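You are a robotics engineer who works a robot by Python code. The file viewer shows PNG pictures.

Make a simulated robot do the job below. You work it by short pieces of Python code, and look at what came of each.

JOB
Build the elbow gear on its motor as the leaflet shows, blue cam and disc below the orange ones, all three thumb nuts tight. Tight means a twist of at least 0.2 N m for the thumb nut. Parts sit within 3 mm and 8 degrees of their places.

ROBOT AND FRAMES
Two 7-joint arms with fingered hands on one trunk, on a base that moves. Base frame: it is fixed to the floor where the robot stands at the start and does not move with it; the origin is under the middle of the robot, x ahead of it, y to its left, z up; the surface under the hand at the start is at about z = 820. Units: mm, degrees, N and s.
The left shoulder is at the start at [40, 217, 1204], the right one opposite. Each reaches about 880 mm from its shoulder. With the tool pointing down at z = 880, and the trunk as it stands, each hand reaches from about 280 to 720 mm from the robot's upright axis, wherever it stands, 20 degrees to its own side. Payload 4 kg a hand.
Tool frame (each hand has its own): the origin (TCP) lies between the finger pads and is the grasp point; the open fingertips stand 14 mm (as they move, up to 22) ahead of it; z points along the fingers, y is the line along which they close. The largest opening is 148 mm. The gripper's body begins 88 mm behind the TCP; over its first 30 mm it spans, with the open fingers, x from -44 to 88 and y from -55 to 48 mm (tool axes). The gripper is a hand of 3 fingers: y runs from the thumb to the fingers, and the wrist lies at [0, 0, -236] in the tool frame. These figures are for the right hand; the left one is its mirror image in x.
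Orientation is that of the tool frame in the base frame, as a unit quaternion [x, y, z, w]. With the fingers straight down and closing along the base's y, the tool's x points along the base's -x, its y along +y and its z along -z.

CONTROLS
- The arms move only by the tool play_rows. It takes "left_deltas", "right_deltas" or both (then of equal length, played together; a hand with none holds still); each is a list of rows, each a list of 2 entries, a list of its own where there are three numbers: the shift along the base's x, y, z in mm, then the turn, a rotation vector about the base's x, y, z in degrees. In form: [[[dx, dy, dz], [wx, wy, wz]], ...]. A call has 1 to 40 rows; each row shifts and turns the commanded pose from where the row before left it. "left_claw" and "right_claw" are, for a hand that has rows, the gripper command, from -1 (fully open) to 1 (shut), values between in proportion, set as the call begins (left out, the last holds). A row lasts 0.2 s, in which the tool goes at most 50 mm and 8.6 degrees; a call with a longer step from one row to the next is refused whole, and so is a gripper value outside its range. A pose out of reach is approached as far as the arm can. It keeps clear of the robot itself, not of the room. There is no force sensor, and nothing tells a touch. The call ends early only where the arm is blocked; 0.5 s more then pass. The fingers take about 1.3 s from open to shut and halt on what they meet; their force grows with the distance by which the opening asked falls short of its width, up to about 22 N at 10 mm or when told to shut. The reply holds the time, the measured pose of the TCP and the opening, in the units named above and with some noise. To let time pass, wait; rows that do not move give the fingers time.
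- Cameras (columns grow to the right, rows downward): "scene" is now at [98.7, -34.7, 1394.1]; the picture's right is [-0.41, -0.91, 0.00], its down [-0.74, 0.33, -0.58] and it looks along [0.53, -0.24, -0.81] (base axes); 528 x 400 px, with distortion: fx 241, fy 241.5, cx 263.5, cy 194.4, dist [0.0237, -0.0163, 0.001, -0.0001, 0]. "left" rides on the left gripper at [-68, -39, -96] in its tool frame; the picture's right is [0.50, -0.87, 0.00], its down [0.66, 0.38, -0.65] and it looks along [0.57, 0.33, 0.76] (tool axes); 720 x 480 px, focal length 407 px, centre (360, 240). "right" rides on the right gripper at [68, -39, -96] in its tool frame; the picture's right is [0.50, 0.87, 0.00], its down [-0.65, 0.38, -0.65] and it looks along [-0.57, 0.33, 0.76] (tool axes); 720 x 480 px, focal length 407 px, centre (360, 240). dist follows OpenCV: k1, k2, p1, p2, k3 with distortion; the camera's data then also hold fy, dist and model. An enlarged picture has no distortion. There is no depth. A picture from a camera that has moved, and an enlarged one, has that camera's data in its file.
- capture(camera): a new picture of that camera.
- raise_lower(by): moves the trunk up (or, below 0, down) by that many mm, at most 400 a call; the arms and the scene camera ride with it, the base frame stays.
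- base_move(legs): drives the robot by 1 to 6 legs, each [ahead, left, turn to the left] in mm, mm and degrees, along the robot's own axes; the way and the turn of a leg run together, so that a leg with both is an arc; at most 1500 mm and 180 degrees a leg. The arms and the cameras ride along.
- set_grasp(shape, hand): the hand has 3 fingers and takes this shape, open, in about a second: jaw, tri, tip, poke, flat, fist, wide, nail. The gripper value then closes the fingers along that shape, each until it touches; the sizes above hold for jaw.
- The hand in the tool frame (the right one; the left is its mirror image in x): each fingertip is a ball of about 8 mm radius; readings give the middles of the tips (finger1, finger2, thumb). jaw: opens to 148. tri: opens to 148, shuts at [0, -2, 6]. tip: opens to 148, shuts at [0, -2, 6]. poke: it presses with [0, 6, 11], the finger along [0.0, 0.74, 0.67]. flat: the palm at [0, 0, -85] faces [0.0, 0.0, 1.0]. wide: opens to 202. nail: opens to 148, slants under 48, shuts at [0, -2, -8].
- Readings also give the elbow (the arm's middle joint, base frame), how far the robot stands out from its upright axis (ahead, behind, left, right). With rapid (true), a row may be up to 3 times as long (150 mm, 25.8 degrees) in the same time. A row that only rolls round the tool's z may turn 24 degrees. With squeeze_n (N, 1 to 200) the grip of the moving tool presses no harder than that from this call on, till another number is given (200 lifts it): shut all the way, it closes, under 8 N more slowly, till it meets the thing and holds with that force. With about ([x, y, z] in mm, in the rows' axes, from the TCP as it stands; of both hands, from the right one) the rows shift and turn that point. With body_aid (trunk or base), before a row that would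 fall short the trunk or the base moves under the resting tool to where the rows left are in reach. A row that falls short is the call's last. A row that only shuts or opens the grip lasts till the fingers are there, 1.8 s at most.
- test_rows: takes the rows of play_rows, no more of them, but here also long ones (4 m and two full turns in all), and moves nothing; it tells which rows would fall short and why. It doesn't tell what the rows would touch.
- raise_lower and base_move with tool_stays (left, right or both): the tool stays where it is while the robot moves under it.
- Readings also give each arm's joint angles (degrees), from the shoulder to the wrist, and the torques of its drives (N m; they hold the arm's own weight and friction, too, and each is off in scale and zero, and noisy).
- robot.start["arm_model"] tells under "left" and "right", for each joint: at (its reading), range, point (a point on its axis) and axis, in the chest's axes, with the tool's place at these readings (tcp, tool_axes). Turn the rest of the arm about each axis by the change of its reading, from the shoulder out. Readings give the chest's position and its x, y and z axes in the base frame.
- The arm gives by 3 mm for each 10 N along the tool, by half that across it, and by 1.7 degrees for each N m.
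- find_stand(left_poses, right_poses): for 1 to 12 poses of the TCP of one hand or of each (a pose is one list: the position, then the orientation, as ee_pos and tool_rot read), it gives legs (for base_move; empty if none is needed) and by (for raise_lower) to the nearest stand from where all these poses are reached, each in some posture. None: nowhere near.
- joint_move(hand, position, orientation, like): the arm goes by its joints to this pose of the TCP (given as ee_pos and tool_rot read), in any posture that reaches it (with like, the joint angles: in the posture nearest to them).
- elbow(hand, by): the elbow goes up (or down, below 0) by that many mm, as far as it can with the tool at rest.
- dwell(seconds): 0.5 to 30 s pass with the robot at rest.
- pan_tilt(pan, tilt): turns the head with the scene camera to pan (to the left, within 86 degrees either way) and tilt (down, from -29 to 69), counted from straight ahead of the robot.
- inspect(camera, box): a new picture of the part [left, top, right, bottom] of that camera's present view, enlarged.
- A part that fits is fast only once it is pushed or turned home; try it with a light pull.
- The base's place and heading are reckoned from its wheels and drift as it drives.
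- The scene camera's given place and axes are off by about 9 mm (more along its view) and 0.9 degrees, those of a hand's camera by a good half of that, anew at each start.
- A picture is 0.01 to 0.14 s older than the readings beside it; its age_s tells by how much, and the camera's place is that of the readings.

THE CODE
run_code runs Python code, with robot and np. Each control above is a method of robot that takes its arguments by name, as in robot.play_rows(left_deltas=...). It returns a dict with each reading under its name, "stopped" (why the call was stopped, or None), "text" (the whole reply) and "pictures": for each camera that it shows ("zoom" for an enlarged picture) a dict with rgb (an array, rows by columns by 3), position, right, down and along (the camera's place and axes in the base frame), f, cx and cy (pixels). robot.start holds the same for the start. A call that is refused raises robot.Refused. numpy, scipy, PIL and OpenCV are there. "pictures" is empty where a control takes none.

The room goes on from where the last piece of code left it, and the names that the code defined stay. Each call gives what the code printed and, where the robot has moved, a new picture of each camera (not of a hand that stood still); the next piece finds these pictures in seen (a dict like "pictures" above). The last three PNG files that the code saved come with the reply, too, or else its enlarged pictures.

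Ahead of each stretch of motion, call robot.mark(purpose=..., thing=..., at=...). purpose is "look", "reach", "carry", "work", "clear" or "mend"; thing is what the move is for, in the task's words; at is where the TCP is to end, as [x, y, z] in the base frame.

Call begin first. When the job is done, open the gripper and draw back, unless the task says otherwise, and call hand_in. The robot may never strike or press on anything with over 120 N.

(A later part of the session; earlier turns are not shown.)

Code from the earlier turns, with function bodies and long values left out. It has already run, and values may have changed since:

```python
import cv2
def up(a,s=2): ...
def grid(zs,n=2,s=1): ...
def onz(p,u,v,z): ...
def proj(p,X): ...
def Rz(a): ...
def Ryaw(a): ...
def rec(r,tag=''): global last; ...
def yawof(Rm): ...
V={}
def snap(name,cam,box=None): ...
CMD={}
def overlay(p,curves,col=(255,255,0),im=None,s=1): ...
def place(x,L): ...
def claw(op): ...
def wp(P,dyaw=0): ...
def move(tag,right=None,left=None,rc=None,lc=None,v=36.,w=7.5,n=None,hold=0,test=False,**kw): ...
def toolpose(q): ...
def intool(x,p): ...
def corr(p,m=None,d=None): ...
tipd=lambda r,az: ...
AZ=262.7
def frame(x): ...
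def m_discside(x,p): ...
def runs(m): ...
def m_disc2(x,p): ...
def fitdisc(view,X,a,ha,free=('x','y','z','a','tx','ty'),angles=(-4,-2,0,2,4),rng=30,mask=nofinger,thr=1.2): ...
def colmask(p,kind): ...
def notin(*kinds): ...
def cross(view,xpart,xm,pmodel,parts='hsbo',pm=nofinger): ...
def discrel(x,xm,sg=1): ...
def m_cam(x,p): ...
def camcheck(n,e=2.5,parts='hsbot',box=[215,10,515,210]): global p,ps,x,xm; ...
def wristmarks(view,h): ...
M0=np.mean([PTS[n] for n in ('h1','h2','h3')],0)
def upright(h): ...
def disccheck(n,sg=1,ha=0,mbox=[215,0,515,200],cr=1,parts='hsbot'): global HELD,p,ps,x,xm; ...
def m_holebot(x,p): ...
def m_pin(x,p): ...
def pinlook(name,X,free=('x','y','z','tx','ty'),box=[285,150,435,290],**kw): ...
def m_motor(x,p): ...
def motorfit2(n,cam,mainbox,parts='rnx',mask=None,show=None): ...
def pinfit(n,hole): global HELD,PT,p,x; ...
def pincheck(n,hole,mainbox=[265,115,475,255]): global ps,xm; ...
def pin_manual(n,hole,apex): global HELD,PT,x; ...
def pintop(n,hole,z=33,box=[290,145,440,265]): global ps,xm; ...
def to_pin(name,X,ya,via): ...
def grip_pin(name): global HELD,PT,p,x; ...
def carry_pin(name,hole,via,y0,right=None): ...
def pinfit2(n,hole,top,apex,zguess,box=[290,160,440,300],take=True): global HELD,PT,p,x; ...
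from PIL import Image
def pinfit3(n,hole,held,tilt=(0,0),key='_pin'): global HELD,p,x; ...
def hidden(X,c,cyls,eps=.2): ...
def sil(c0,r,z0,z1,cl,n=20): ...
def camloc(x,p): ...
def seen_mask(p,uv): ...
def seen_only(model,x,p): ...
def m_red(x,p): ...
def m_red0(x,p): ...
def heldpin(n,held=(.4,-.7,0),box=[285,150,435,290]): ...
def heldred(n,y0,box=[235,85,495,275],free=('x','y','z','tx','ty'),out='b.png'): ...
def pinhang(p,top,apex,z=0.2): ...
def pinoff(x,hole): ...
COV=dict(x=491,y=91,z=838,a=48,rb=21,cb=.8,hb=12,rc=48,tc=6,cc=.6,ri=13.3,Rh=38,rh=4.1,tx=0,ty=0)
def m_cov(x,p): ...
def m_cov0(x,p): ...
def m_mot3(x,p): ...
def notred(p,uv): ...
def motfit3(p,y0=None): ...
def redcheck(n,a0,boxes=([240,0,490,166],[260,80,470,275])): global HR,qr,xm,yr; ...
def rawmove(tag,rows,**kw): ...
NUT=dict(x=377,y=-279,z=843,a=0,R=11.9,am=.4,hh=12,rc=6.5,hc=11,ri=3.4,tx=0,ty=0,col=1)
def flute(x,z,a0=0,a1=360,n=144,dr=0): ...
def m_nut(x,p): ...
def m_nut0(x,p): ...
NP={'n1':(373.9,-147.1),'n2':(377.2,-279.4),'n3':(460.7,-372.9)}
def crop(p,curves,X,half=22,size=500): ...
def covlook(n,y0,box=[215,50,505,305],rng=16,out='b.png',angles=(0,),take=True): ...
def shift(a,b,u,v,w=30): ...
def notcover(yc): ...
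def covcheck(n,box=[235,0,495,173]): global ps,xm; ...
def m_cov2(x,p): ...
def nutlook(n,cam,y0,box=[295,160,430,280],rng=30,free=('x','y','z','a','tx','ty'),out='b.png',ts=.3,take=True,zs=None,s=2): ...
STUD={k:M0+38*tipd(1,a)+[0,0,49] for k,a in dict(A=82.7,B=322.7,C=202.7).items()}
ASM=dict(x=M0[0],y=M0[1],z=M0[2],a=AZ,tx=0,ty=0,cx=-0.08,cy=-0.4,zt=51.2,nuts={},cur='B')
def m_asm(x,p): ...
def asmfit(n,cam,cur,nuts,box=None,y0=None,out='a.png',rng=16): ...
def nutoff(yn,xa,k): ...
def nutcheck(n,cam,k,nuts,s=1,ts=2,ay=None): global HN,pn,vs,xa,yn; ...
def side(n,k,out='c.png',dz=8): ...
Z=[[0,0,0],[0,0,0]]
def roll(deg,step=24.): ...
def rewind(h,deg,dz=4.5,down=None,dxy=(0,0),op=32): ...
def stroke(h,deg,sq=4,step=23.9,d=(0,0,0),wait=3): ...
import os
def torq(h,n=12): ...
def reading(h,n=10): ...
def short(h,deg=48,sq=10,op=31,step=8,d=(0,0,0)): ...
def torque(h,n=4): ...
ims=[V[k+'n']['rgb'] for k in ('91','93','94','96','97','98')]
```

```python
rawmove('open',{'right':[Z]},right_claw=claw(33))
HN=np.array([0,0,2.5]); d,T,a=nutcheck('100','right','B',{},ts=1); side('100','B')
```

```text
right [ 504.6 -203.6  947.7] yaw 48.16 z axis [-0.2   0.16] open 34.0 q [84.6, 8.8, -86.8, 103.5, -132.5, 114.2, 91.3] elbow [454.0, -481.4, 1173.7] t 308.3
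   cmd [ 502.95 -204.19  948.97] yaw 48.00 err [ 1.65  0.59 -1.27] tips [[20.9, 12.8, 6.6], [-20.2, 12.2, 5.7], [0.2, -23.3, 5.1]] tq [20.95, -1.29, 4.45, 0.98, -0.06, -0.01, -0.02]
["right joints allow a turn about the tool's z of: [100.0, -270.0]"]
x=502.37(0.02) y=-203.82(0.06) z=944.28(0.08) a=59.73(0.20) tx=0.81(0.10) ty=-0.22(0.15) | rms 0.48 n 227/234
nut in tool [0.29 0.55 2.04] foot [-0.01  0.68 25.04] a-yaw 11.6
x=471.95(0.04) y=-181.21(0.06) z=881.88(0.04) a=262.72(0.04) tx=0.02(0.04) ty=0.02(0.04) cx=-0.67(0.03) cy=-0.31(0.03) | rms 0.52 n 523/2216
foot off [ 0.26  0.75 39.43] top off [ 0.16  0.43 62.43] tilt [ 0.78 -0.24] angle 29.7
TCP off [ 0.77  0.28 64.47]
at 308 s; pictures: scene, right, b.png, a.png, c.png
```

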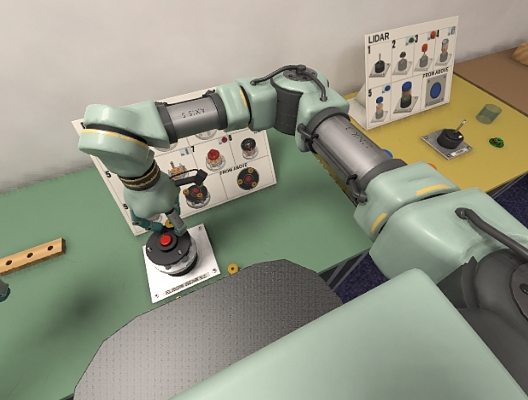

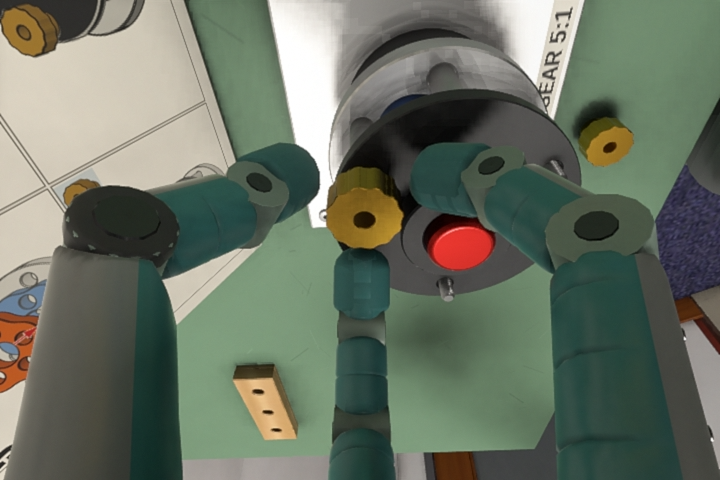

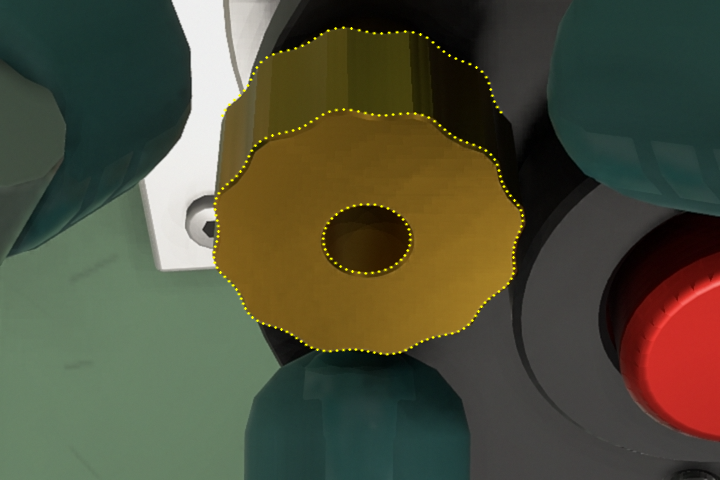

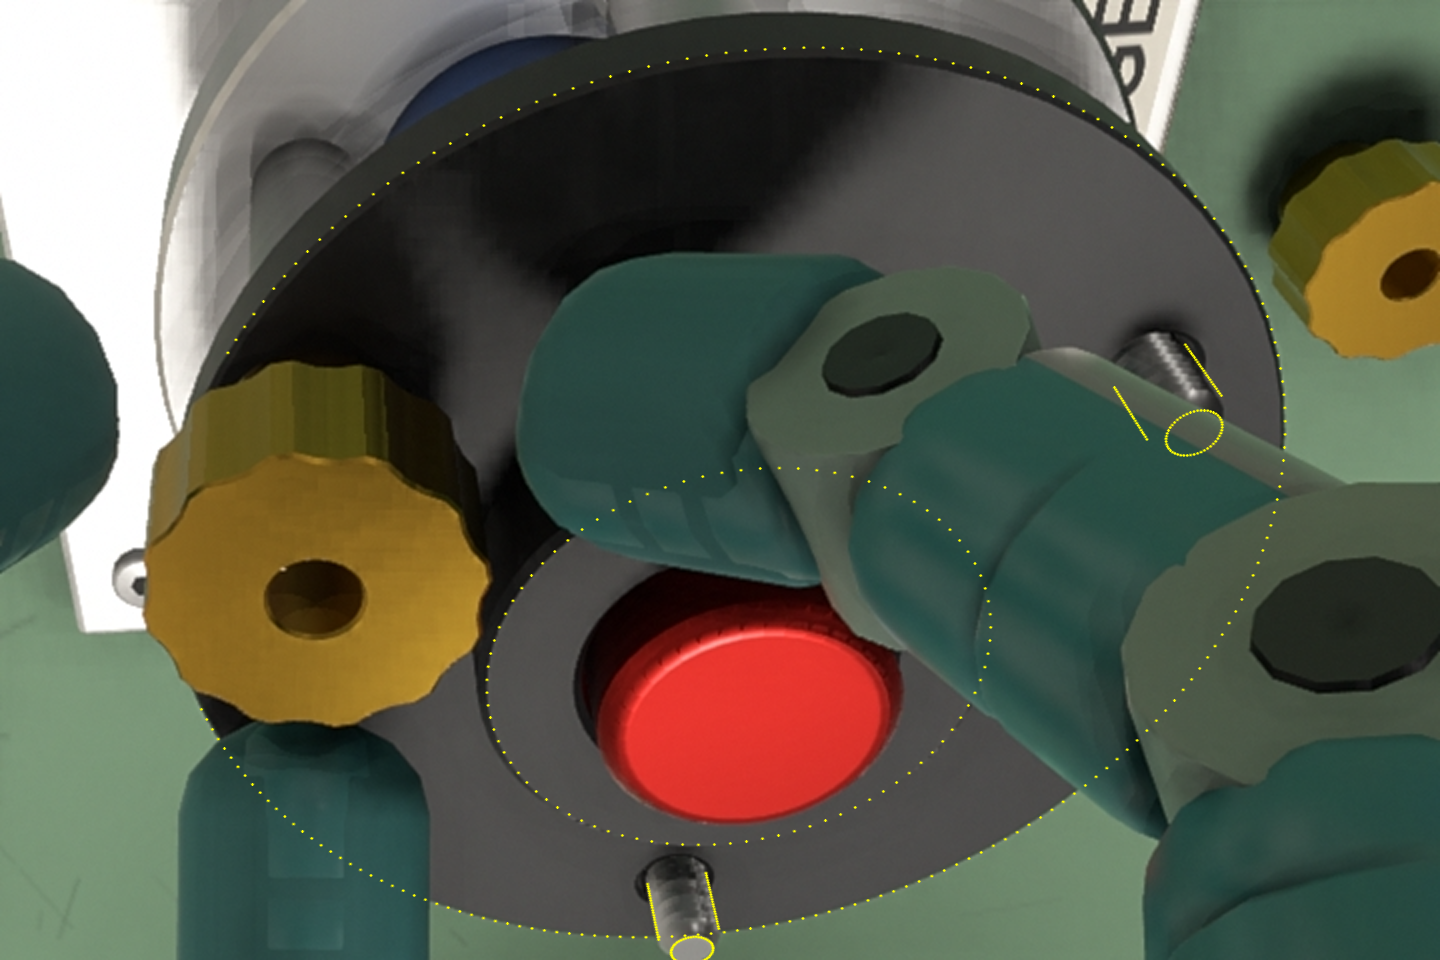

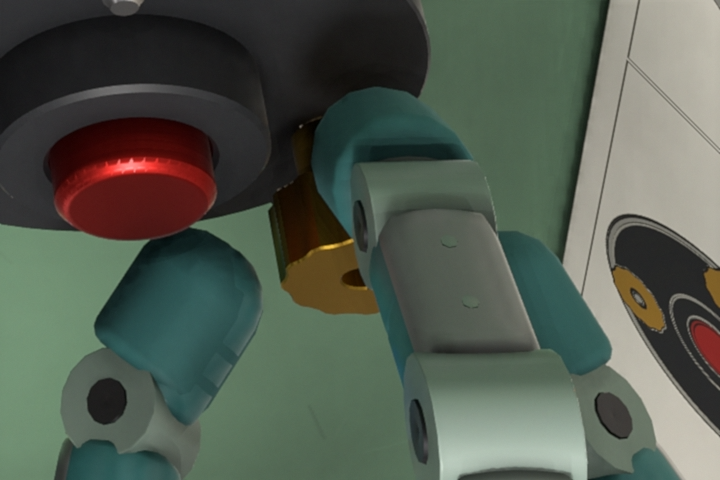

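```python
NUTS={'B':39.4}
s=corr(snap('101s','scene')); l=corr(snap('101l','left')); r_=corr(snap('101r','right'))
Image.fromarray(np.hstack([grid(up(s['rgb'],1)) if False else cv2.resize(s['rgb'],(634,480)),l['rgb']])).save('a.png')
for uv in [(263,262),(285,261),(200,284),(130,316),(343,298),(105,342)]:
    print(uv,[onz(s,*uv,z)[:2].round(0) for z in (900,950,1000,1050,1100)])
for yaw in (50,110,150,190,230,270):
    print('n2',yaw,end=' '); move('t',right=[wp([503,-204,975]),wp([377,-279,960],yaw-48),wp([377,-279,846])],w=8.5,test=True)
print(last['text'])
```

```text
(263, 262) [array([ 335., -337.]), array([ 319., -327.]), array([ 303., -317.]), array([ 288., -307.]), array([ 272., -297.])]
(285, 261) [array([ 311., -379.]), array([ 298., -365.]), array([ 285., -351.]), array([ 271., -337.]), array([ 258., -323.])]
(200, 284) [array([ 364., -203.]), array([ 345., -207.]), array([ 327., -210.]), array([ 308., -213.]), array([ 290., -216.])]
(130, 316) [array([379., -68.]), array([359., -85.]), array([ 339., -101.]), array([ 319., -118.]), array([ 299., -134.])]
(343, 298) [array([ 189., -434.]), array([ 188., -414.]), array([ 187., -395.]), array([ 185., -376.]), array([ 184., -356.])]
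(105, 342) [array([360., -20.]), array([342., -41.]), array([324., -62.]), array([305., -83.]), array([ 287., -105.])]
n2 50 10 every row is in reach
right fingertips at the last pose, as now bent (base frame): [[353.0, -286.0, 839.0], [381.0, -254.0, 839.0], [395.0, -294.0, 840.0]]
n2 110 13 every row is in reach
right fingertips at the last pose, as now bent (base frame): [[371.0, -302.0, 839.0], [358.0, -263.0, 839.0], [399.0, -270.0, 840.0]]
n2 150 18 every row is in reach
right fingertips at the last pose, as now bent (base frame): [[388.0, -300.0, 839.0], [352.0, -278.0, 839.0], [388.0, -258.0, 839.0]]
n2 190 22 every row is in reach
right fingertips at the last pose, as now bent (base frame): [[400.0, -287.0, 839.0], [359.0, -294.0, 839.0], [373.0, -255.0, 839.0]]
n2 230 27 every row is in reach
right fingertips at the last pose, as now bent (base frame): [[400.0, -271.0, 838.0], [373.0, -303.0, 838.0], [358.0, -264.0, 839.0]]
n2 270 32 every row is in reach
right fingertips at the last pose, as now bent (base frame): [[390.0, -257.0, 838.0], [389.0, -299.0, 838.0], [353.0, -278.0, 839.0]]
clock: 308.3
left_ee_pos: [478.1, 89.9, 1017.3]
left_tool_rot: [0.795, -0.607, 0.001, 0.002]
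left_opening: 39.9
left_shape: jaw
left_fingertips: [[-23.7, 13.5, 6.3], [24.2, 13.6, 6.5], [-0.8, -28.0, 6.6]]
left_joint angles: [95.7, 70.6, -85.4, 130.5, -122.1, 118.4, 43.1]
left_joint torques: [10.61, -0.66, 5.77, -0.28, 0.05, -0.09, 0.08]
left_elbow: [344.3, 335.0, 1221.5]
right_ee_pos: [504.6, -203.6, 947.7]
right_tool_rot: [-0.408, 0.913, 0.002, -0.001]
right_opening: 34.0
right_shape: jaw
right_fingertips: [[20.9, 12.8, 6.6], [-20.2, 12.2, 5.7], [0.2, -23.3, 5.1]]
right_joint angles: [84.6, 8.8, -86.8, 103.5, -132.5, 114.2, 91.3]
right_joint torques: [20.95, -1.29, 4.45, 0.98, -0.06, -0.01, -0.02]
right_elbow: [454.0, -481.4, 1173.7]
right joints allow a turn about the tool's z of: [100.0, -270.0]
trunk travel left (down, up): [-376.0, 130.0]
robot x, y, heading: [83.2, -189.5, -7.3]
stands out: [485.0, 276.0, 620.0, 295.0]
chest position: [90.5, -187.6, 1202.6]
chest axes: [[0.9918, -0.1278, -0.004], [0.1278, 0.9918, -0.0018], [0.0042, 0.0012, 1.0]]
head pan, tilt: [-24.3, 54.2]
at 308 s; pictures: scene, a.png
```

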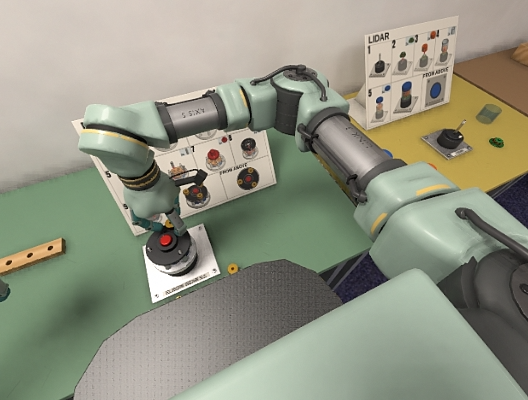

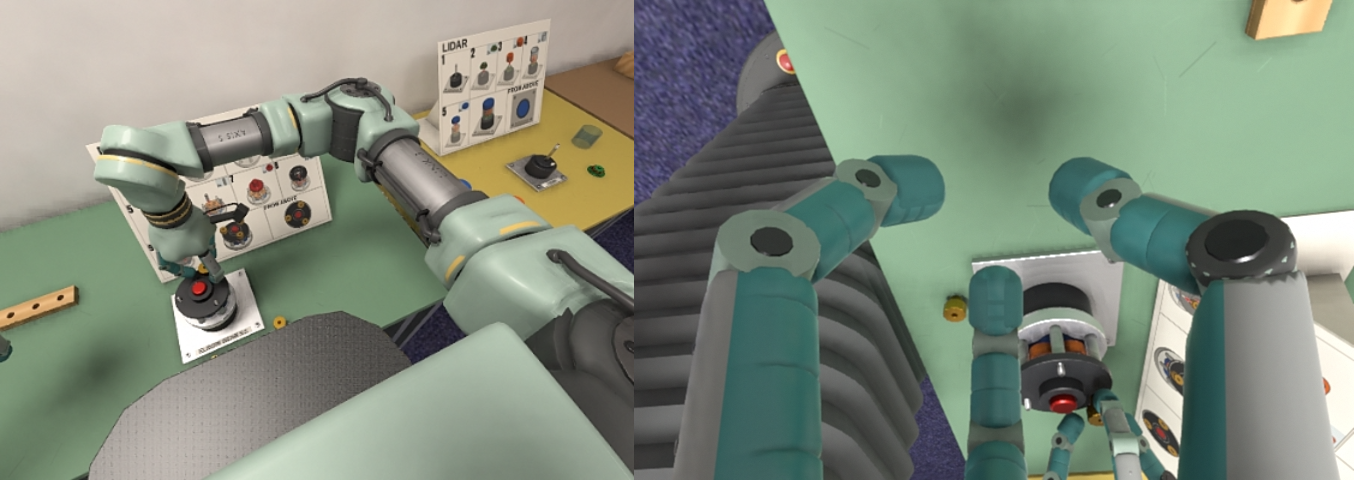

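```python
B0=np.array([83.2,-189.5]); H=Rz(-7.3)[:2,:2]
def torobot(X): return np.r_[H.T@(np.array(X)[:2]-B0),X[2]]
for nm,p,pts in [('left',l,[(287,400),(270,470),(280,378),(240,270)]),('76',corr(V['76_full']),[(385,400),(390,470)]),('79',corr(V['88_full']),[(562,400),(640,215),(718,130)])]:
    for uv in pts:
        o=p['position']; X=onz(p,*uv,500); dvec=X-o; a=torobot(o); b=torobot(X)
        print(nm,uv,[ (a+(b-a)*(yy-a[1])/(b[1]-a[1])).round(0) for yy in (-130,-60,0,60,130)])
print('n1',torobot([*NP['n1'],843]),'n2',torobot([*NP['n2'],843]),'C',torobot(STUD['C']))
ims=[V[k]['rgb'] for k in ('76_full','88_full','63_full','69_full')]
Image.fromarray(np.vstack([np.hstack(ims[:2]),np.hstack(ims[2:])])).save('a.png')
```

```text
left (287, 400) [array([ 190., -130.,  822.]), array([213., -60., 860.]), array([232.,   0., 893.]), array([252.,  60., 925.]), array([275., 130., 963.])]
left (270, 470) [array([ 181., -130.,  916.]), array([205., -60., 942.]), array([225.,   0., 964.]), array([246.,  60., 986.]), array([ 270.,  130., 1012.])]
left (280, 378) [array([ 174., -130.,  786.]), array([199., -60., 829.]), array([220.,   0., 865.]), array([242.,  60., 902.]), array([266., 130., 944.])]
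left (240, 270) [array([  54., -130.,  540.]), array([ 94., -60., 614.]), array([129.,   0., 678.]), array([164.,  60., 742.]), array([204., 130., 816.])]
76 (385, 400) [array([ 821., -130., 1274.]), array([ 653.,  -60., 1178.]), array([ 509.,    0., 1096.]), array([ 365.,   60., 1013.]), array([196., 130., 918.])]
76 (390, 470) [array([ 825., -130., 1209.]), array([ 655.,  -60., 1143.]), array([ 509.,    0., 1087.]), array([ 364.,   60., 1030.]), array([194., 130., 964.])]
79 (562, 400) [array([ 581., -130., 1116.]), array([ 489.,  -60., 1065.]), array([ 411.,    0., 1021.]), array([333.,  60., 977.]), array([242., 130., 926.])]
79 (640, 215) [array([ 777., -130., 1328.]), array([ 544.,  -60., 1124.]), array([345.,   0., 949.]), array([146.,  60., 774.]), array([-87., 130., 570.])]
79 (718, 130) [array([2599., -130., 3014.]), array([1054.,  -60., 1596.]), array([-271.,    0.,  379.]), array([-1595.,    60.,  -837.]), array([-3141.,   130., -2255.])]
n1 [282.96  78.99 843.  ] n2 [303.04 -51.81 843.  ] C [351.75  38.76 930.59]
at 308 s; pictures: a.png
```

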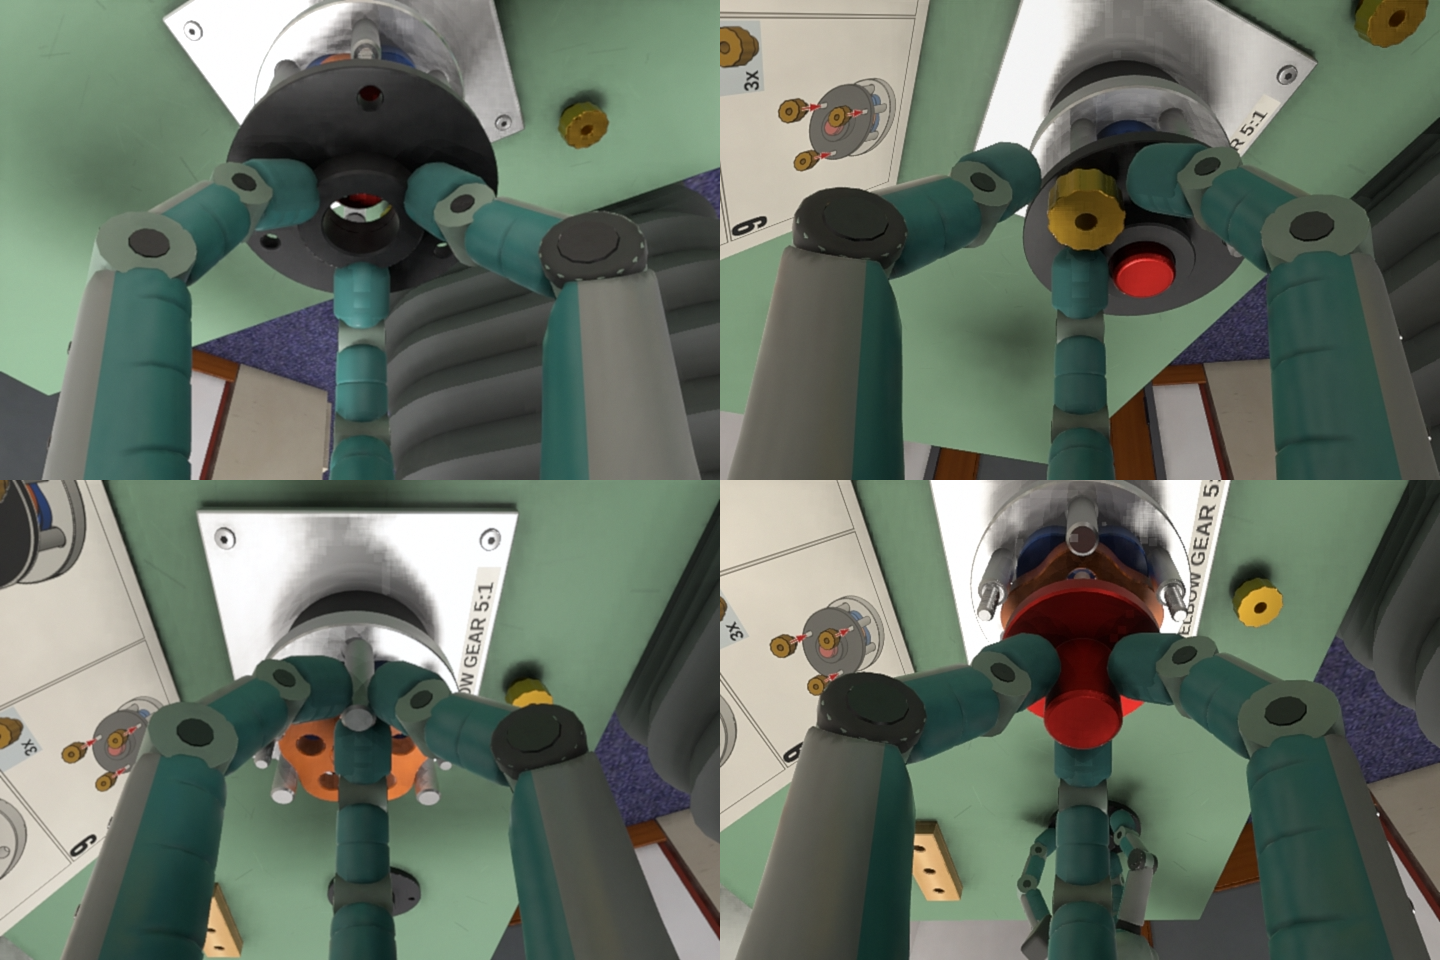

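```python
PR=CMD['right'][0].copy(); TN=np.array([*NP['n2'],846.3])-[0,.5,0]
Rp_=[wp(PR+[0,0,24]),wp([455,-245,975],40),wp([385,-277,930],42),wp([TN[0],TN[1],880],15),wp(TN)]
robot.mark(purpose='reach',thing='thumb nut',at=list(TN))
move('t',right=Rp_,v=26,w=8.3,test=True)
move('to n2',right=Rp_,v=26,w=8.3,rc=claw(38))
yn,pn=nutlook('102r','right',dict(NUT,x=NP['n2'][0],y=NP['n2'][1],col=0,a=20),rng=50)
```

```text
16 every row is in reach
right fingertips at the last pose, as now bent (base frame): [[387.0, -302.0, 839.0], [353.0, -277.0, 839.0], [391.0, -259.0, 839.0]]
right [ 377.9 -277.5  844.9] yaw 145.09 z axis [-0.14 -0.07] open 37.2 q [82.3, 18.7, -109.9, 131.1, -138.8, 93.9, 25.3] elbow [433.5, -544.7, 1147.6] t 312.0
   cmd [ 377.2 -279.9  846.3] yaw 145.00 err [ 0.7  2.4 -1.4] tips [[24.1, 14.0, 5.8], [-23.7, 13.4, 5.3], [0.1, -27.7, 6.8]]
["right joints allow a turn about the tool's z of: [170.0, -240.0]"]
x=376.06(0.06) y=-278.63(0.02) z=842.48(0.08) a=19.80(0.24) tx=-0.60(0.17) ty=0.22(0.14) | rms 0.54 n 214/234
nut in tool [0.53 1.36 0.88] foot [ 0.53  1.58 23.88] a-yaw 24.8
at 312 s; pictures: scene, right, b.png
```

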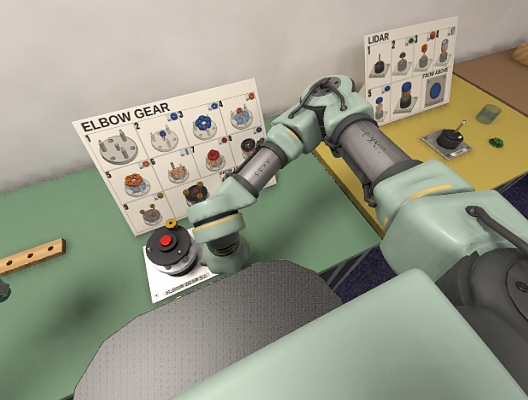

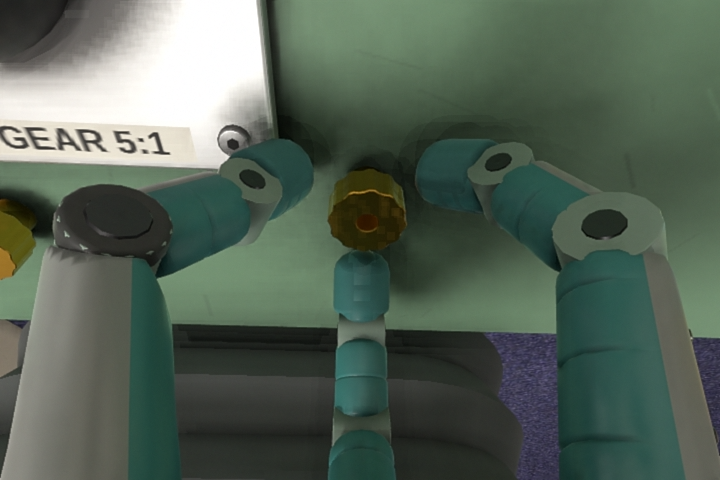

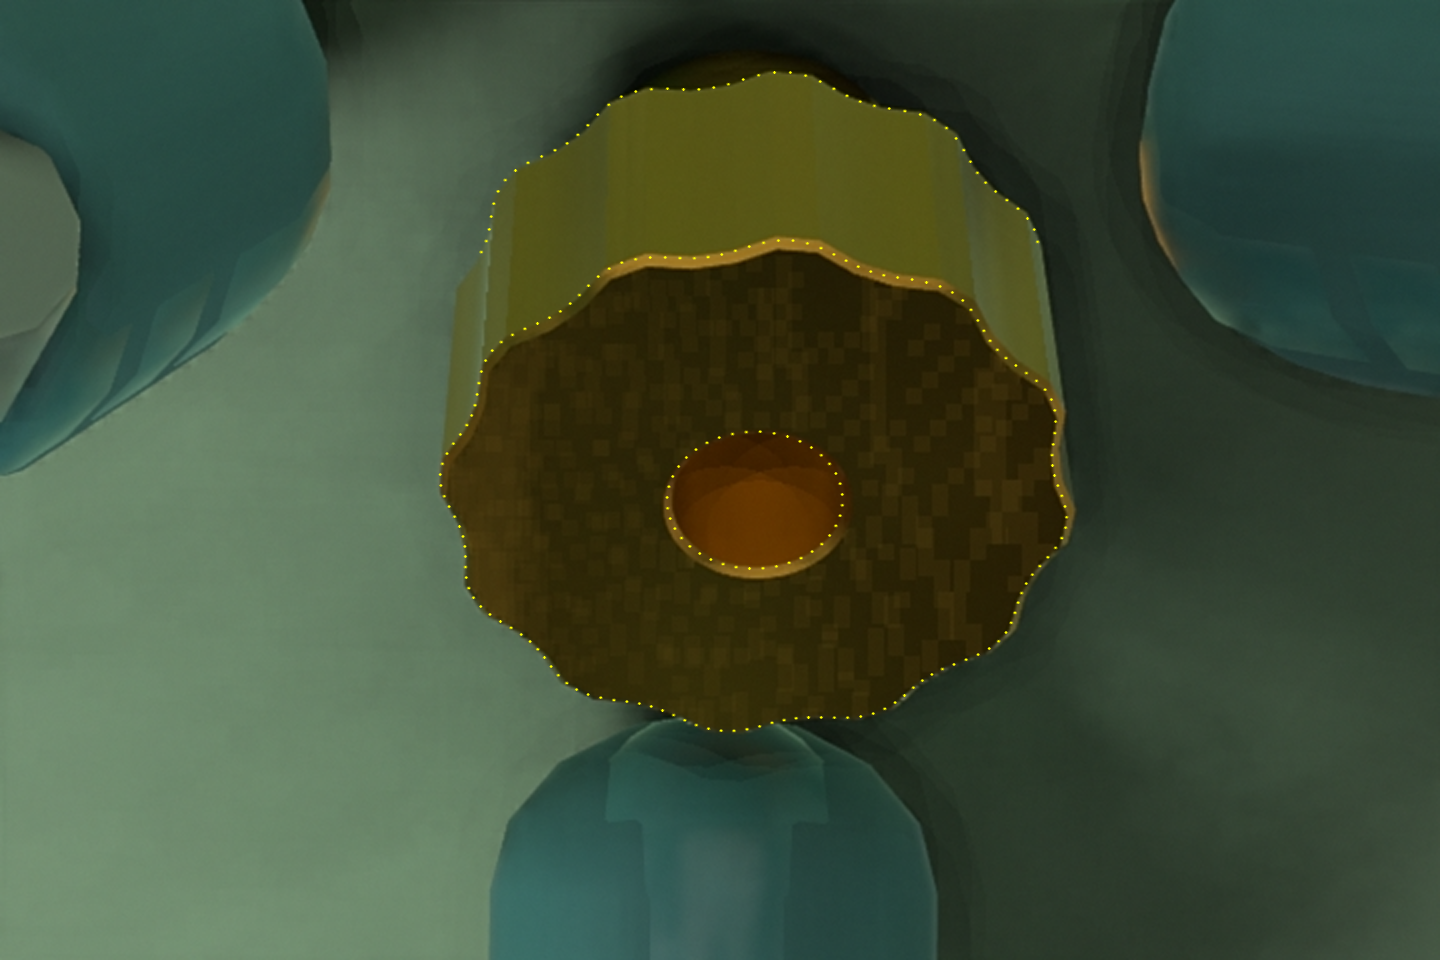

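```python
Pr,Rr=toolpose(pn); e=Rr@(intool(yn,pn)-[0,.4,2.2]); e[:2]*=.6; print(e)
rawmove('grip n2',dict(right=[[list(map(float,e)),[0,0,0]]]+[Z]*6),right_claw=1,squeeze_n=4)
yn,pn=nutlook('103r','right',dict(yn,tx=0,ty=0),ts=2,s=1); HN=intool(yn,pn)
PR=CMD['right'][0].copy(); TS=STUD['C']+[0,0,3+23+1.5]-Ryaw(312)@HN; print(TS)
Rp_=[wp(PR+[0,0,16],3),wp(PR+[6,5,80],32),wp([410,-235,975],62),wp([TS[0],TS[1]-4,972],55),wp(TS,15)]
move('t',right=Rp_,v=24,w=8.2,test=True)
```

```text
[-0.07 -0.66  1.32]
right [ 378.1 -278.2  845.3] yaw 145.09 z axis [-0.14 -0.07] open 20.0 q [82.5, 18.8, -109.8, 131.3, -138.7, 94.0, 25.4] elbow [431.7, -545.9, 1149.2] t 313.5
   cmd [ 377.13 -280.56  847.62] yaw 145.00 err [ 0.97  2.36 -2.32] tips [[15.5, 9.0, 6.3], [-15.7, 8.1, 5.8], [-0.2, -18.0, 6.5]] tq [17.3, -1.0, 3.47, 1.86, 0.0, -0.05, 0.0]
["right joints allow a turn about the tool's z of: [170.0, -240.0]"]
x=376.52(0.07) y=-278.75(0.02) z=842.05(0.11) a=17.32(0.26) tx=-1.12(0.22) ty=-1.02(0.14) | rms 0.53 n 158/234
nut in tool [0.2  0.09 1.79] foot [ 0.75  0.17 24.79] a-yaw 22.3
[ 437.1  -195.95  959.88]
23 every row is in reach
right fingertips at the last pose, as now bent (base frame): [[433.0, -177.0, 952.0], [454.0, -202.0, 952.0], [424.0, -207.0, 952.0]]
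at 314 s; pictures: scene, right, b.png
```

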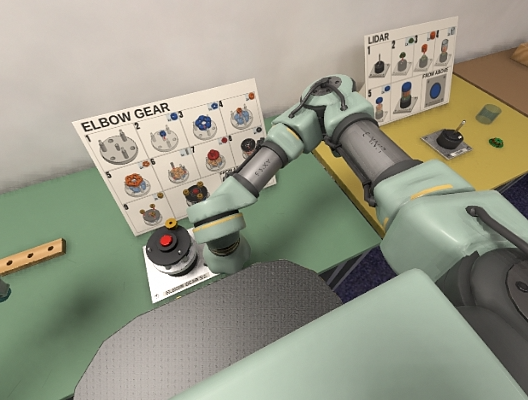

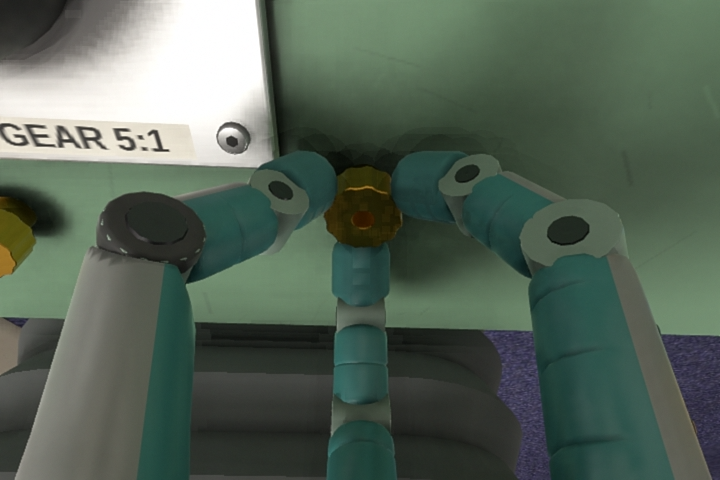

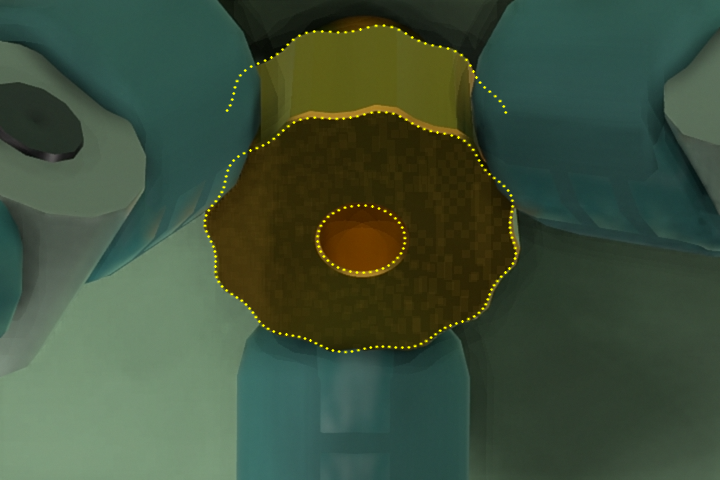

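```python
robot.mark(purpose='carry',thing='thumb nut',at=list(TS))
move('carry n2',right=Rp_,v=24,w=8.2)
ASM.update(cx=-.3,cy=0)
d,T,a=nutcheck('104','right','C',NUTS); side('104','C')
print(robot.test_rows(right_deltas=roll(-354,23.9))['text'])
```

```text
right [ 437.2 -195.5  959. ] yaw -47.90 z axis [-0.15 -0.06] open 20.0 q [109.2, 3.7, -112.0, 116.3, -101.8, 75.0, -143.7] elbow [444.3, -448.2, 1313.7] t 318.5
   cmd [ 437.1  -195.95  959.88] yaw -48.00 err [ 0.1   0.45 -0.88] tips [[15.5, 9.0, 6.3], [-16.2, 8.2, 6.2], [-0.2, -18.0, 6.5]]
["right joints allow a turn about the tool's z of: [350.0, -30.0]"]
x=437.36(0.07) y=-195.02(0.03) z=956.41(0.11) a=-54.63(0.29) tx=0.59(0.22) ty=0.38(0.15) | rms 0.55 n 152/234
nut in tool [0.88 0.09 0.92] foot [ 1.16  0.17 23.92] a-yaw 23.4
x=473.98(0.13) y=-181.10(0.08) z=881.41(0.08) a=262.76(0.11) tx=-0.09(0.06) ty=0.15(0.06) cx=-0.39(0.07) cy=0.01(0.10) | rms 0.47 n 201/1368
foot off [-1.86  0.94 51.88] top off [-1.77  0.67 74.88] tilt [0.68 0.23] angle 5.3
TCP off [-1.25 -0.05 75.8 ]
every row is in reach
right fingertips at the last pose, as now bent (base frame): [[431.0, -178.0, 952.0], [455.0, -199.0, 952.0], [425.0, -209.0, 952.0]]
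at 318 s; pictures: scene, right, b.png, a.png, c.png
```

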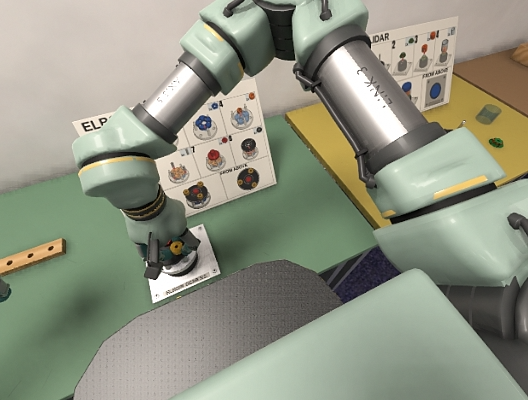

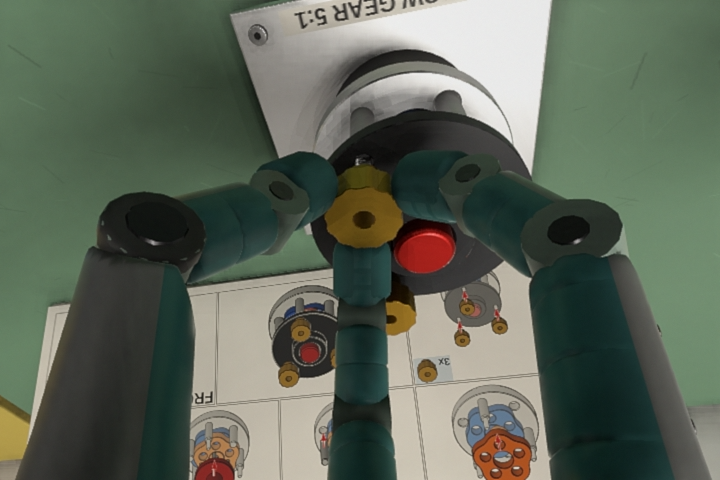

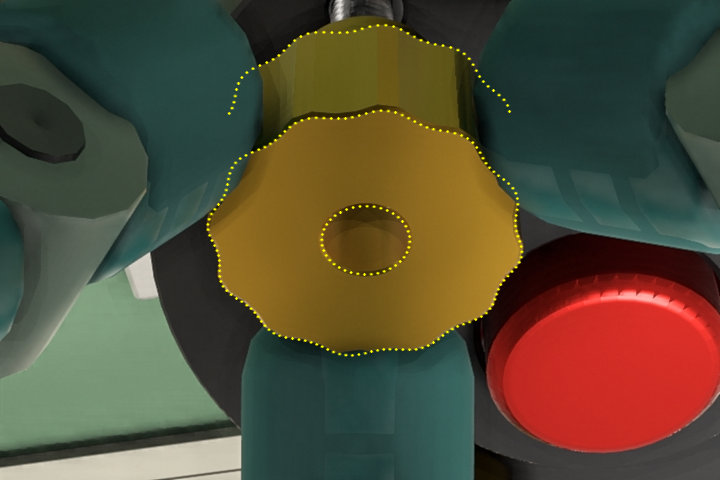

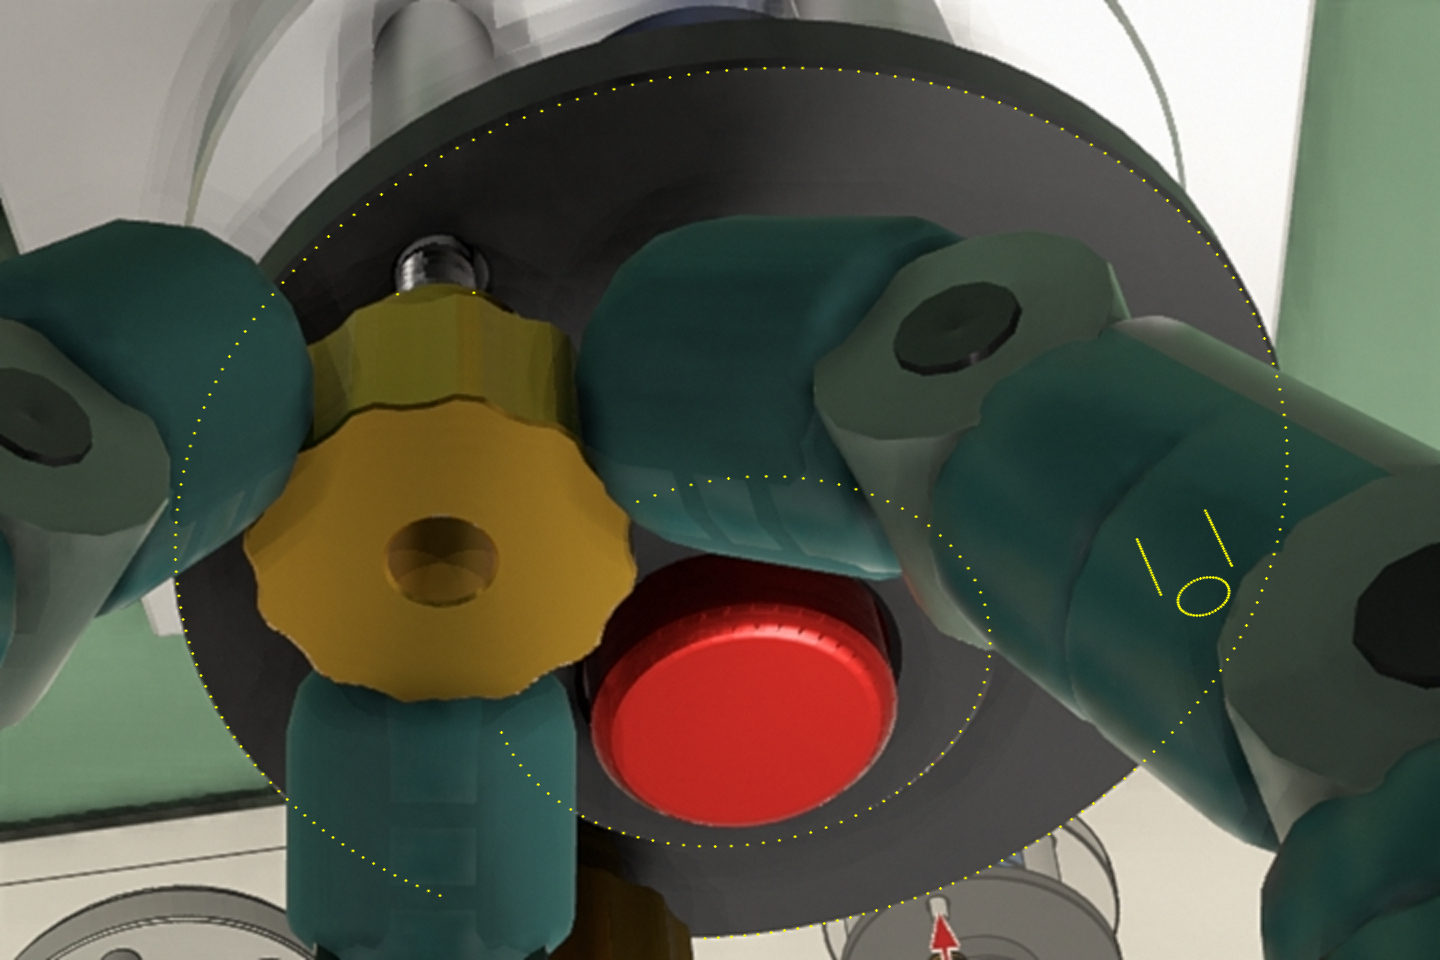

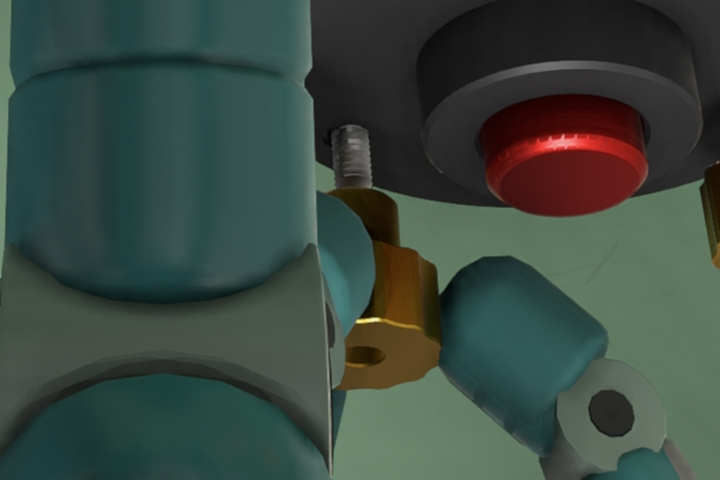

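```python
yc_=dict(COV,x=M0[0],y=M0[1],z=M0[2]+51.2)
xm,ps=motorfit2('104m','right',[295,40,535,200],parts='rnx',mask=notcover(yc_),maxaz=125)
d,t,a=nutoff(yn,xm,'C')
p=corr(V['104_C']); c=38*tipd(1,300)[:2]; cl,az=camloc(xm,p)
im1=overlay(p,place(xm,sil(c,2.95,36,47,cl))+seen_only(m_nut,dict(yn,col=1),p),s=2)
p2=corr(V['104l']); im2=(255*(up(p2['rgb'],4)/255.)**.7).astype(np.uint8)[400:1360,1000:1960]
Image.fromarray(im1).save('a.png'); Image.fromarray(im2).save('b.png'); print(p2['right'],p2['f']*4/((STUD['C']-p2['position'])@p2['along']), proj(p2,STUD['C']+[0,0,10])[0]-proj(p2,STUD['C'])[0])
```

```text
x=473.23(0.05) y=-180.68(0.02) z=881.74(0.19) a=262.86(0.06) tx=-0.06(0.07) ty=-0.07(0.08) | rms 0.35 n 220/488
screws 1
foot off [-0.94  0.61 51.7 ] top off [-0.76  0.35 74.7 ] tilt [0.65 0.45] angle 5.2
[ 0.97 -0.25 -0.  ] 25.382703441806875 [ 4.1  62.77]
at 318 s; pictures: a.png, b.png
```

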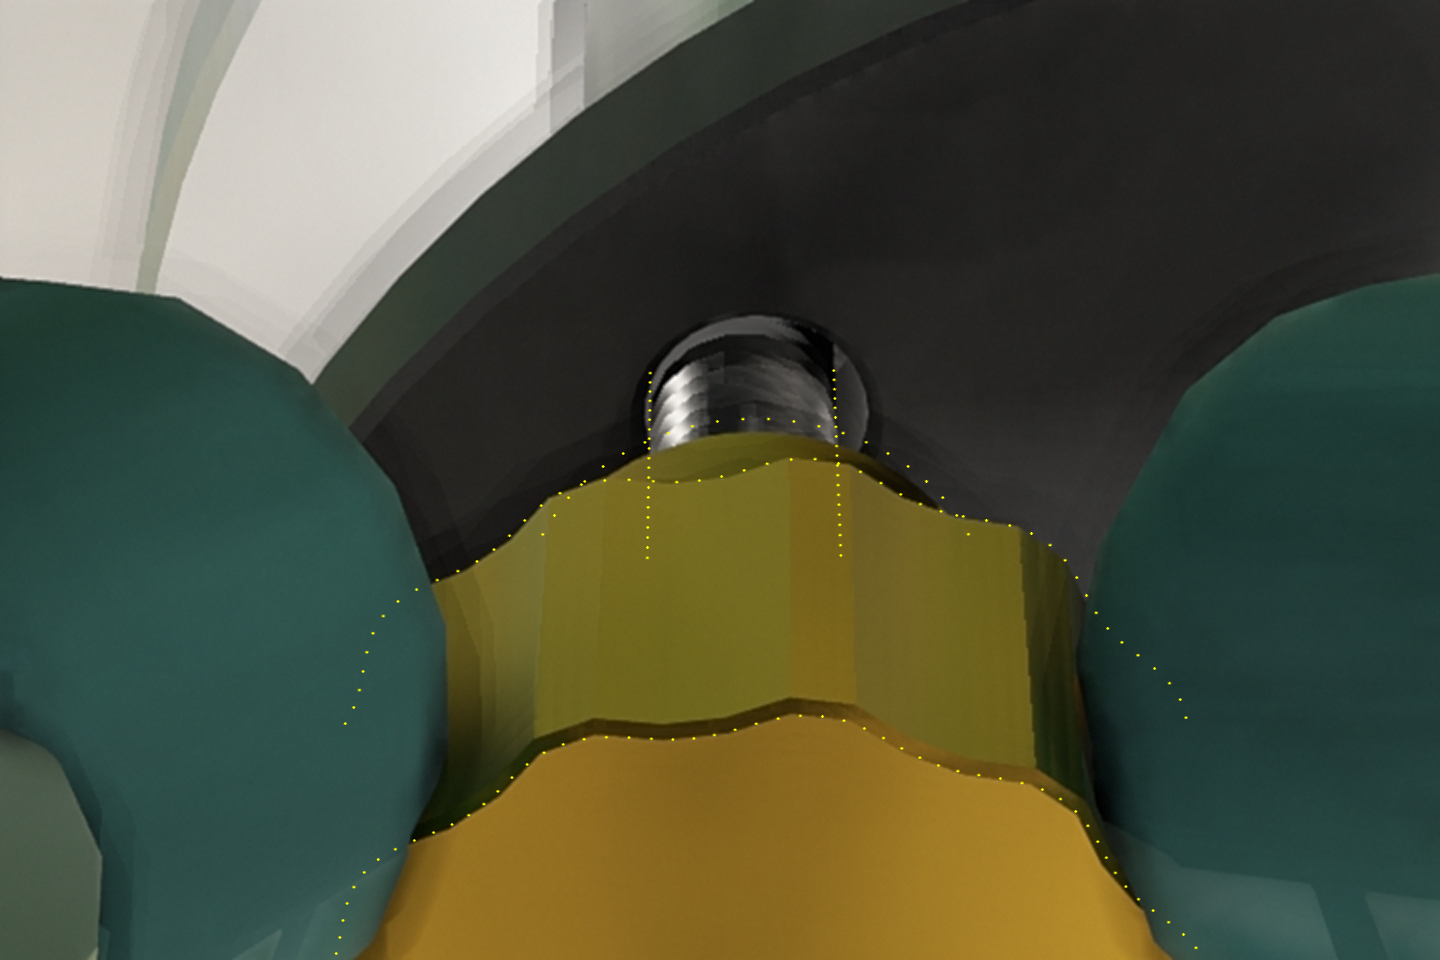

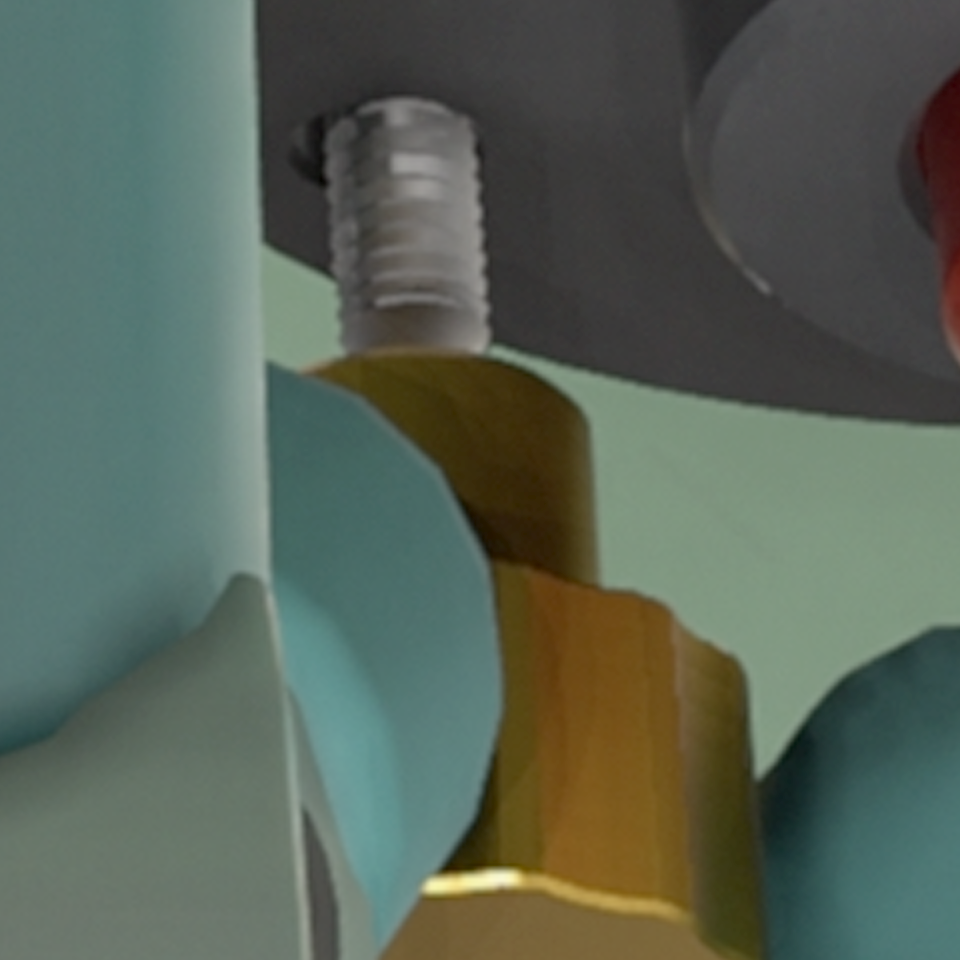

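```python
PR=CMD['right'][0].copy()
move('nut on stud',right=[wp(PR+[0.2,-0.3,-2]),wp(PR+[0.2,-0.3,-8.6])],v=2.4)
def nutcheck2(n,cam,k,box,s=1,ts=1,maxaz=125):
    global yn,pn,xm,HN
    q=corr(snap(n+'_full',cam)); Pt,Rt=toolpose(q); X=Pt+Rt@HN
    yn,pn=nutlook(n+'n',cam,dict(yn,x=X[0],y=X[1],z=X[2],a=yawof(Rt),tx=0,ty=0),ts=ts,s=s); HN=intool(yn,pn)
    xm,ps=motorfit2(n+'m',cam,box,parts='rnx',mask=notcover(dict(COV,x=M0[0],y=M0[1],z=M0[2]+51.2)),maxaz=maxaz); d,t,a=nutoff(yn,xm,k)
    Pm,Rm=frame(xm); B=Rz(AZ)@Rm.T; T=B@(Pt-Pm); T[:2]-=(STUD[k]-M0)[:2]; print('TCP off',T); return d,T,a
d,T,a=nutcheck2('105','right','C',[295,40,535,200]); side('105','C')
```

```text
right [ 438.5 -195.7  950.3] yaw -48.01 z axis [ 0.06 -0.15] open 20.1 q [108.4, 3.5, -112.6, 116.3, -102.9, 74.5, -142.9] elbow [450.1, -449.6, 1309.8] t 319.5
   cmd [ 437.3  -196.25  951.28] yaw -48.00 err [ 1.2   0.55 -0.98] tips [[15.5, 9.0, 6.3], [-16.2, 8.2, 6.2], [-0.2, -18.0, 6.5]]
["right joints allow a turn about the tool's z of: [350.0, -30.0]"]
x=436.87(0.08) y=-195.54(0.03) z=948.58(0.12) a=-54.85(0.32) tx=0.33(0.23) ty=1.19(0.15) | rms 0.57 n 152/234
nut in tool [0.45 0.4  0.54] foot [ 0.87  0.18 23.54] a-yaw 23.1
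x=472.16(0.05) y=-180.93(0.02) z=881.17(0.18) a=262.84(0.06) tx=-0.08(0.07) ty=-0.02(0.08) | rms 0.36 n 219/488
screws 1
foot off [-0.72  0.21 44.41] top off [-0.24  0.05 67.4 ] tilt [0.41 1.21] angle 5.0
TCP off [-0.24 -0.55 67.95]
at 320 s; pictures: scene, right, b.png, c.png
```

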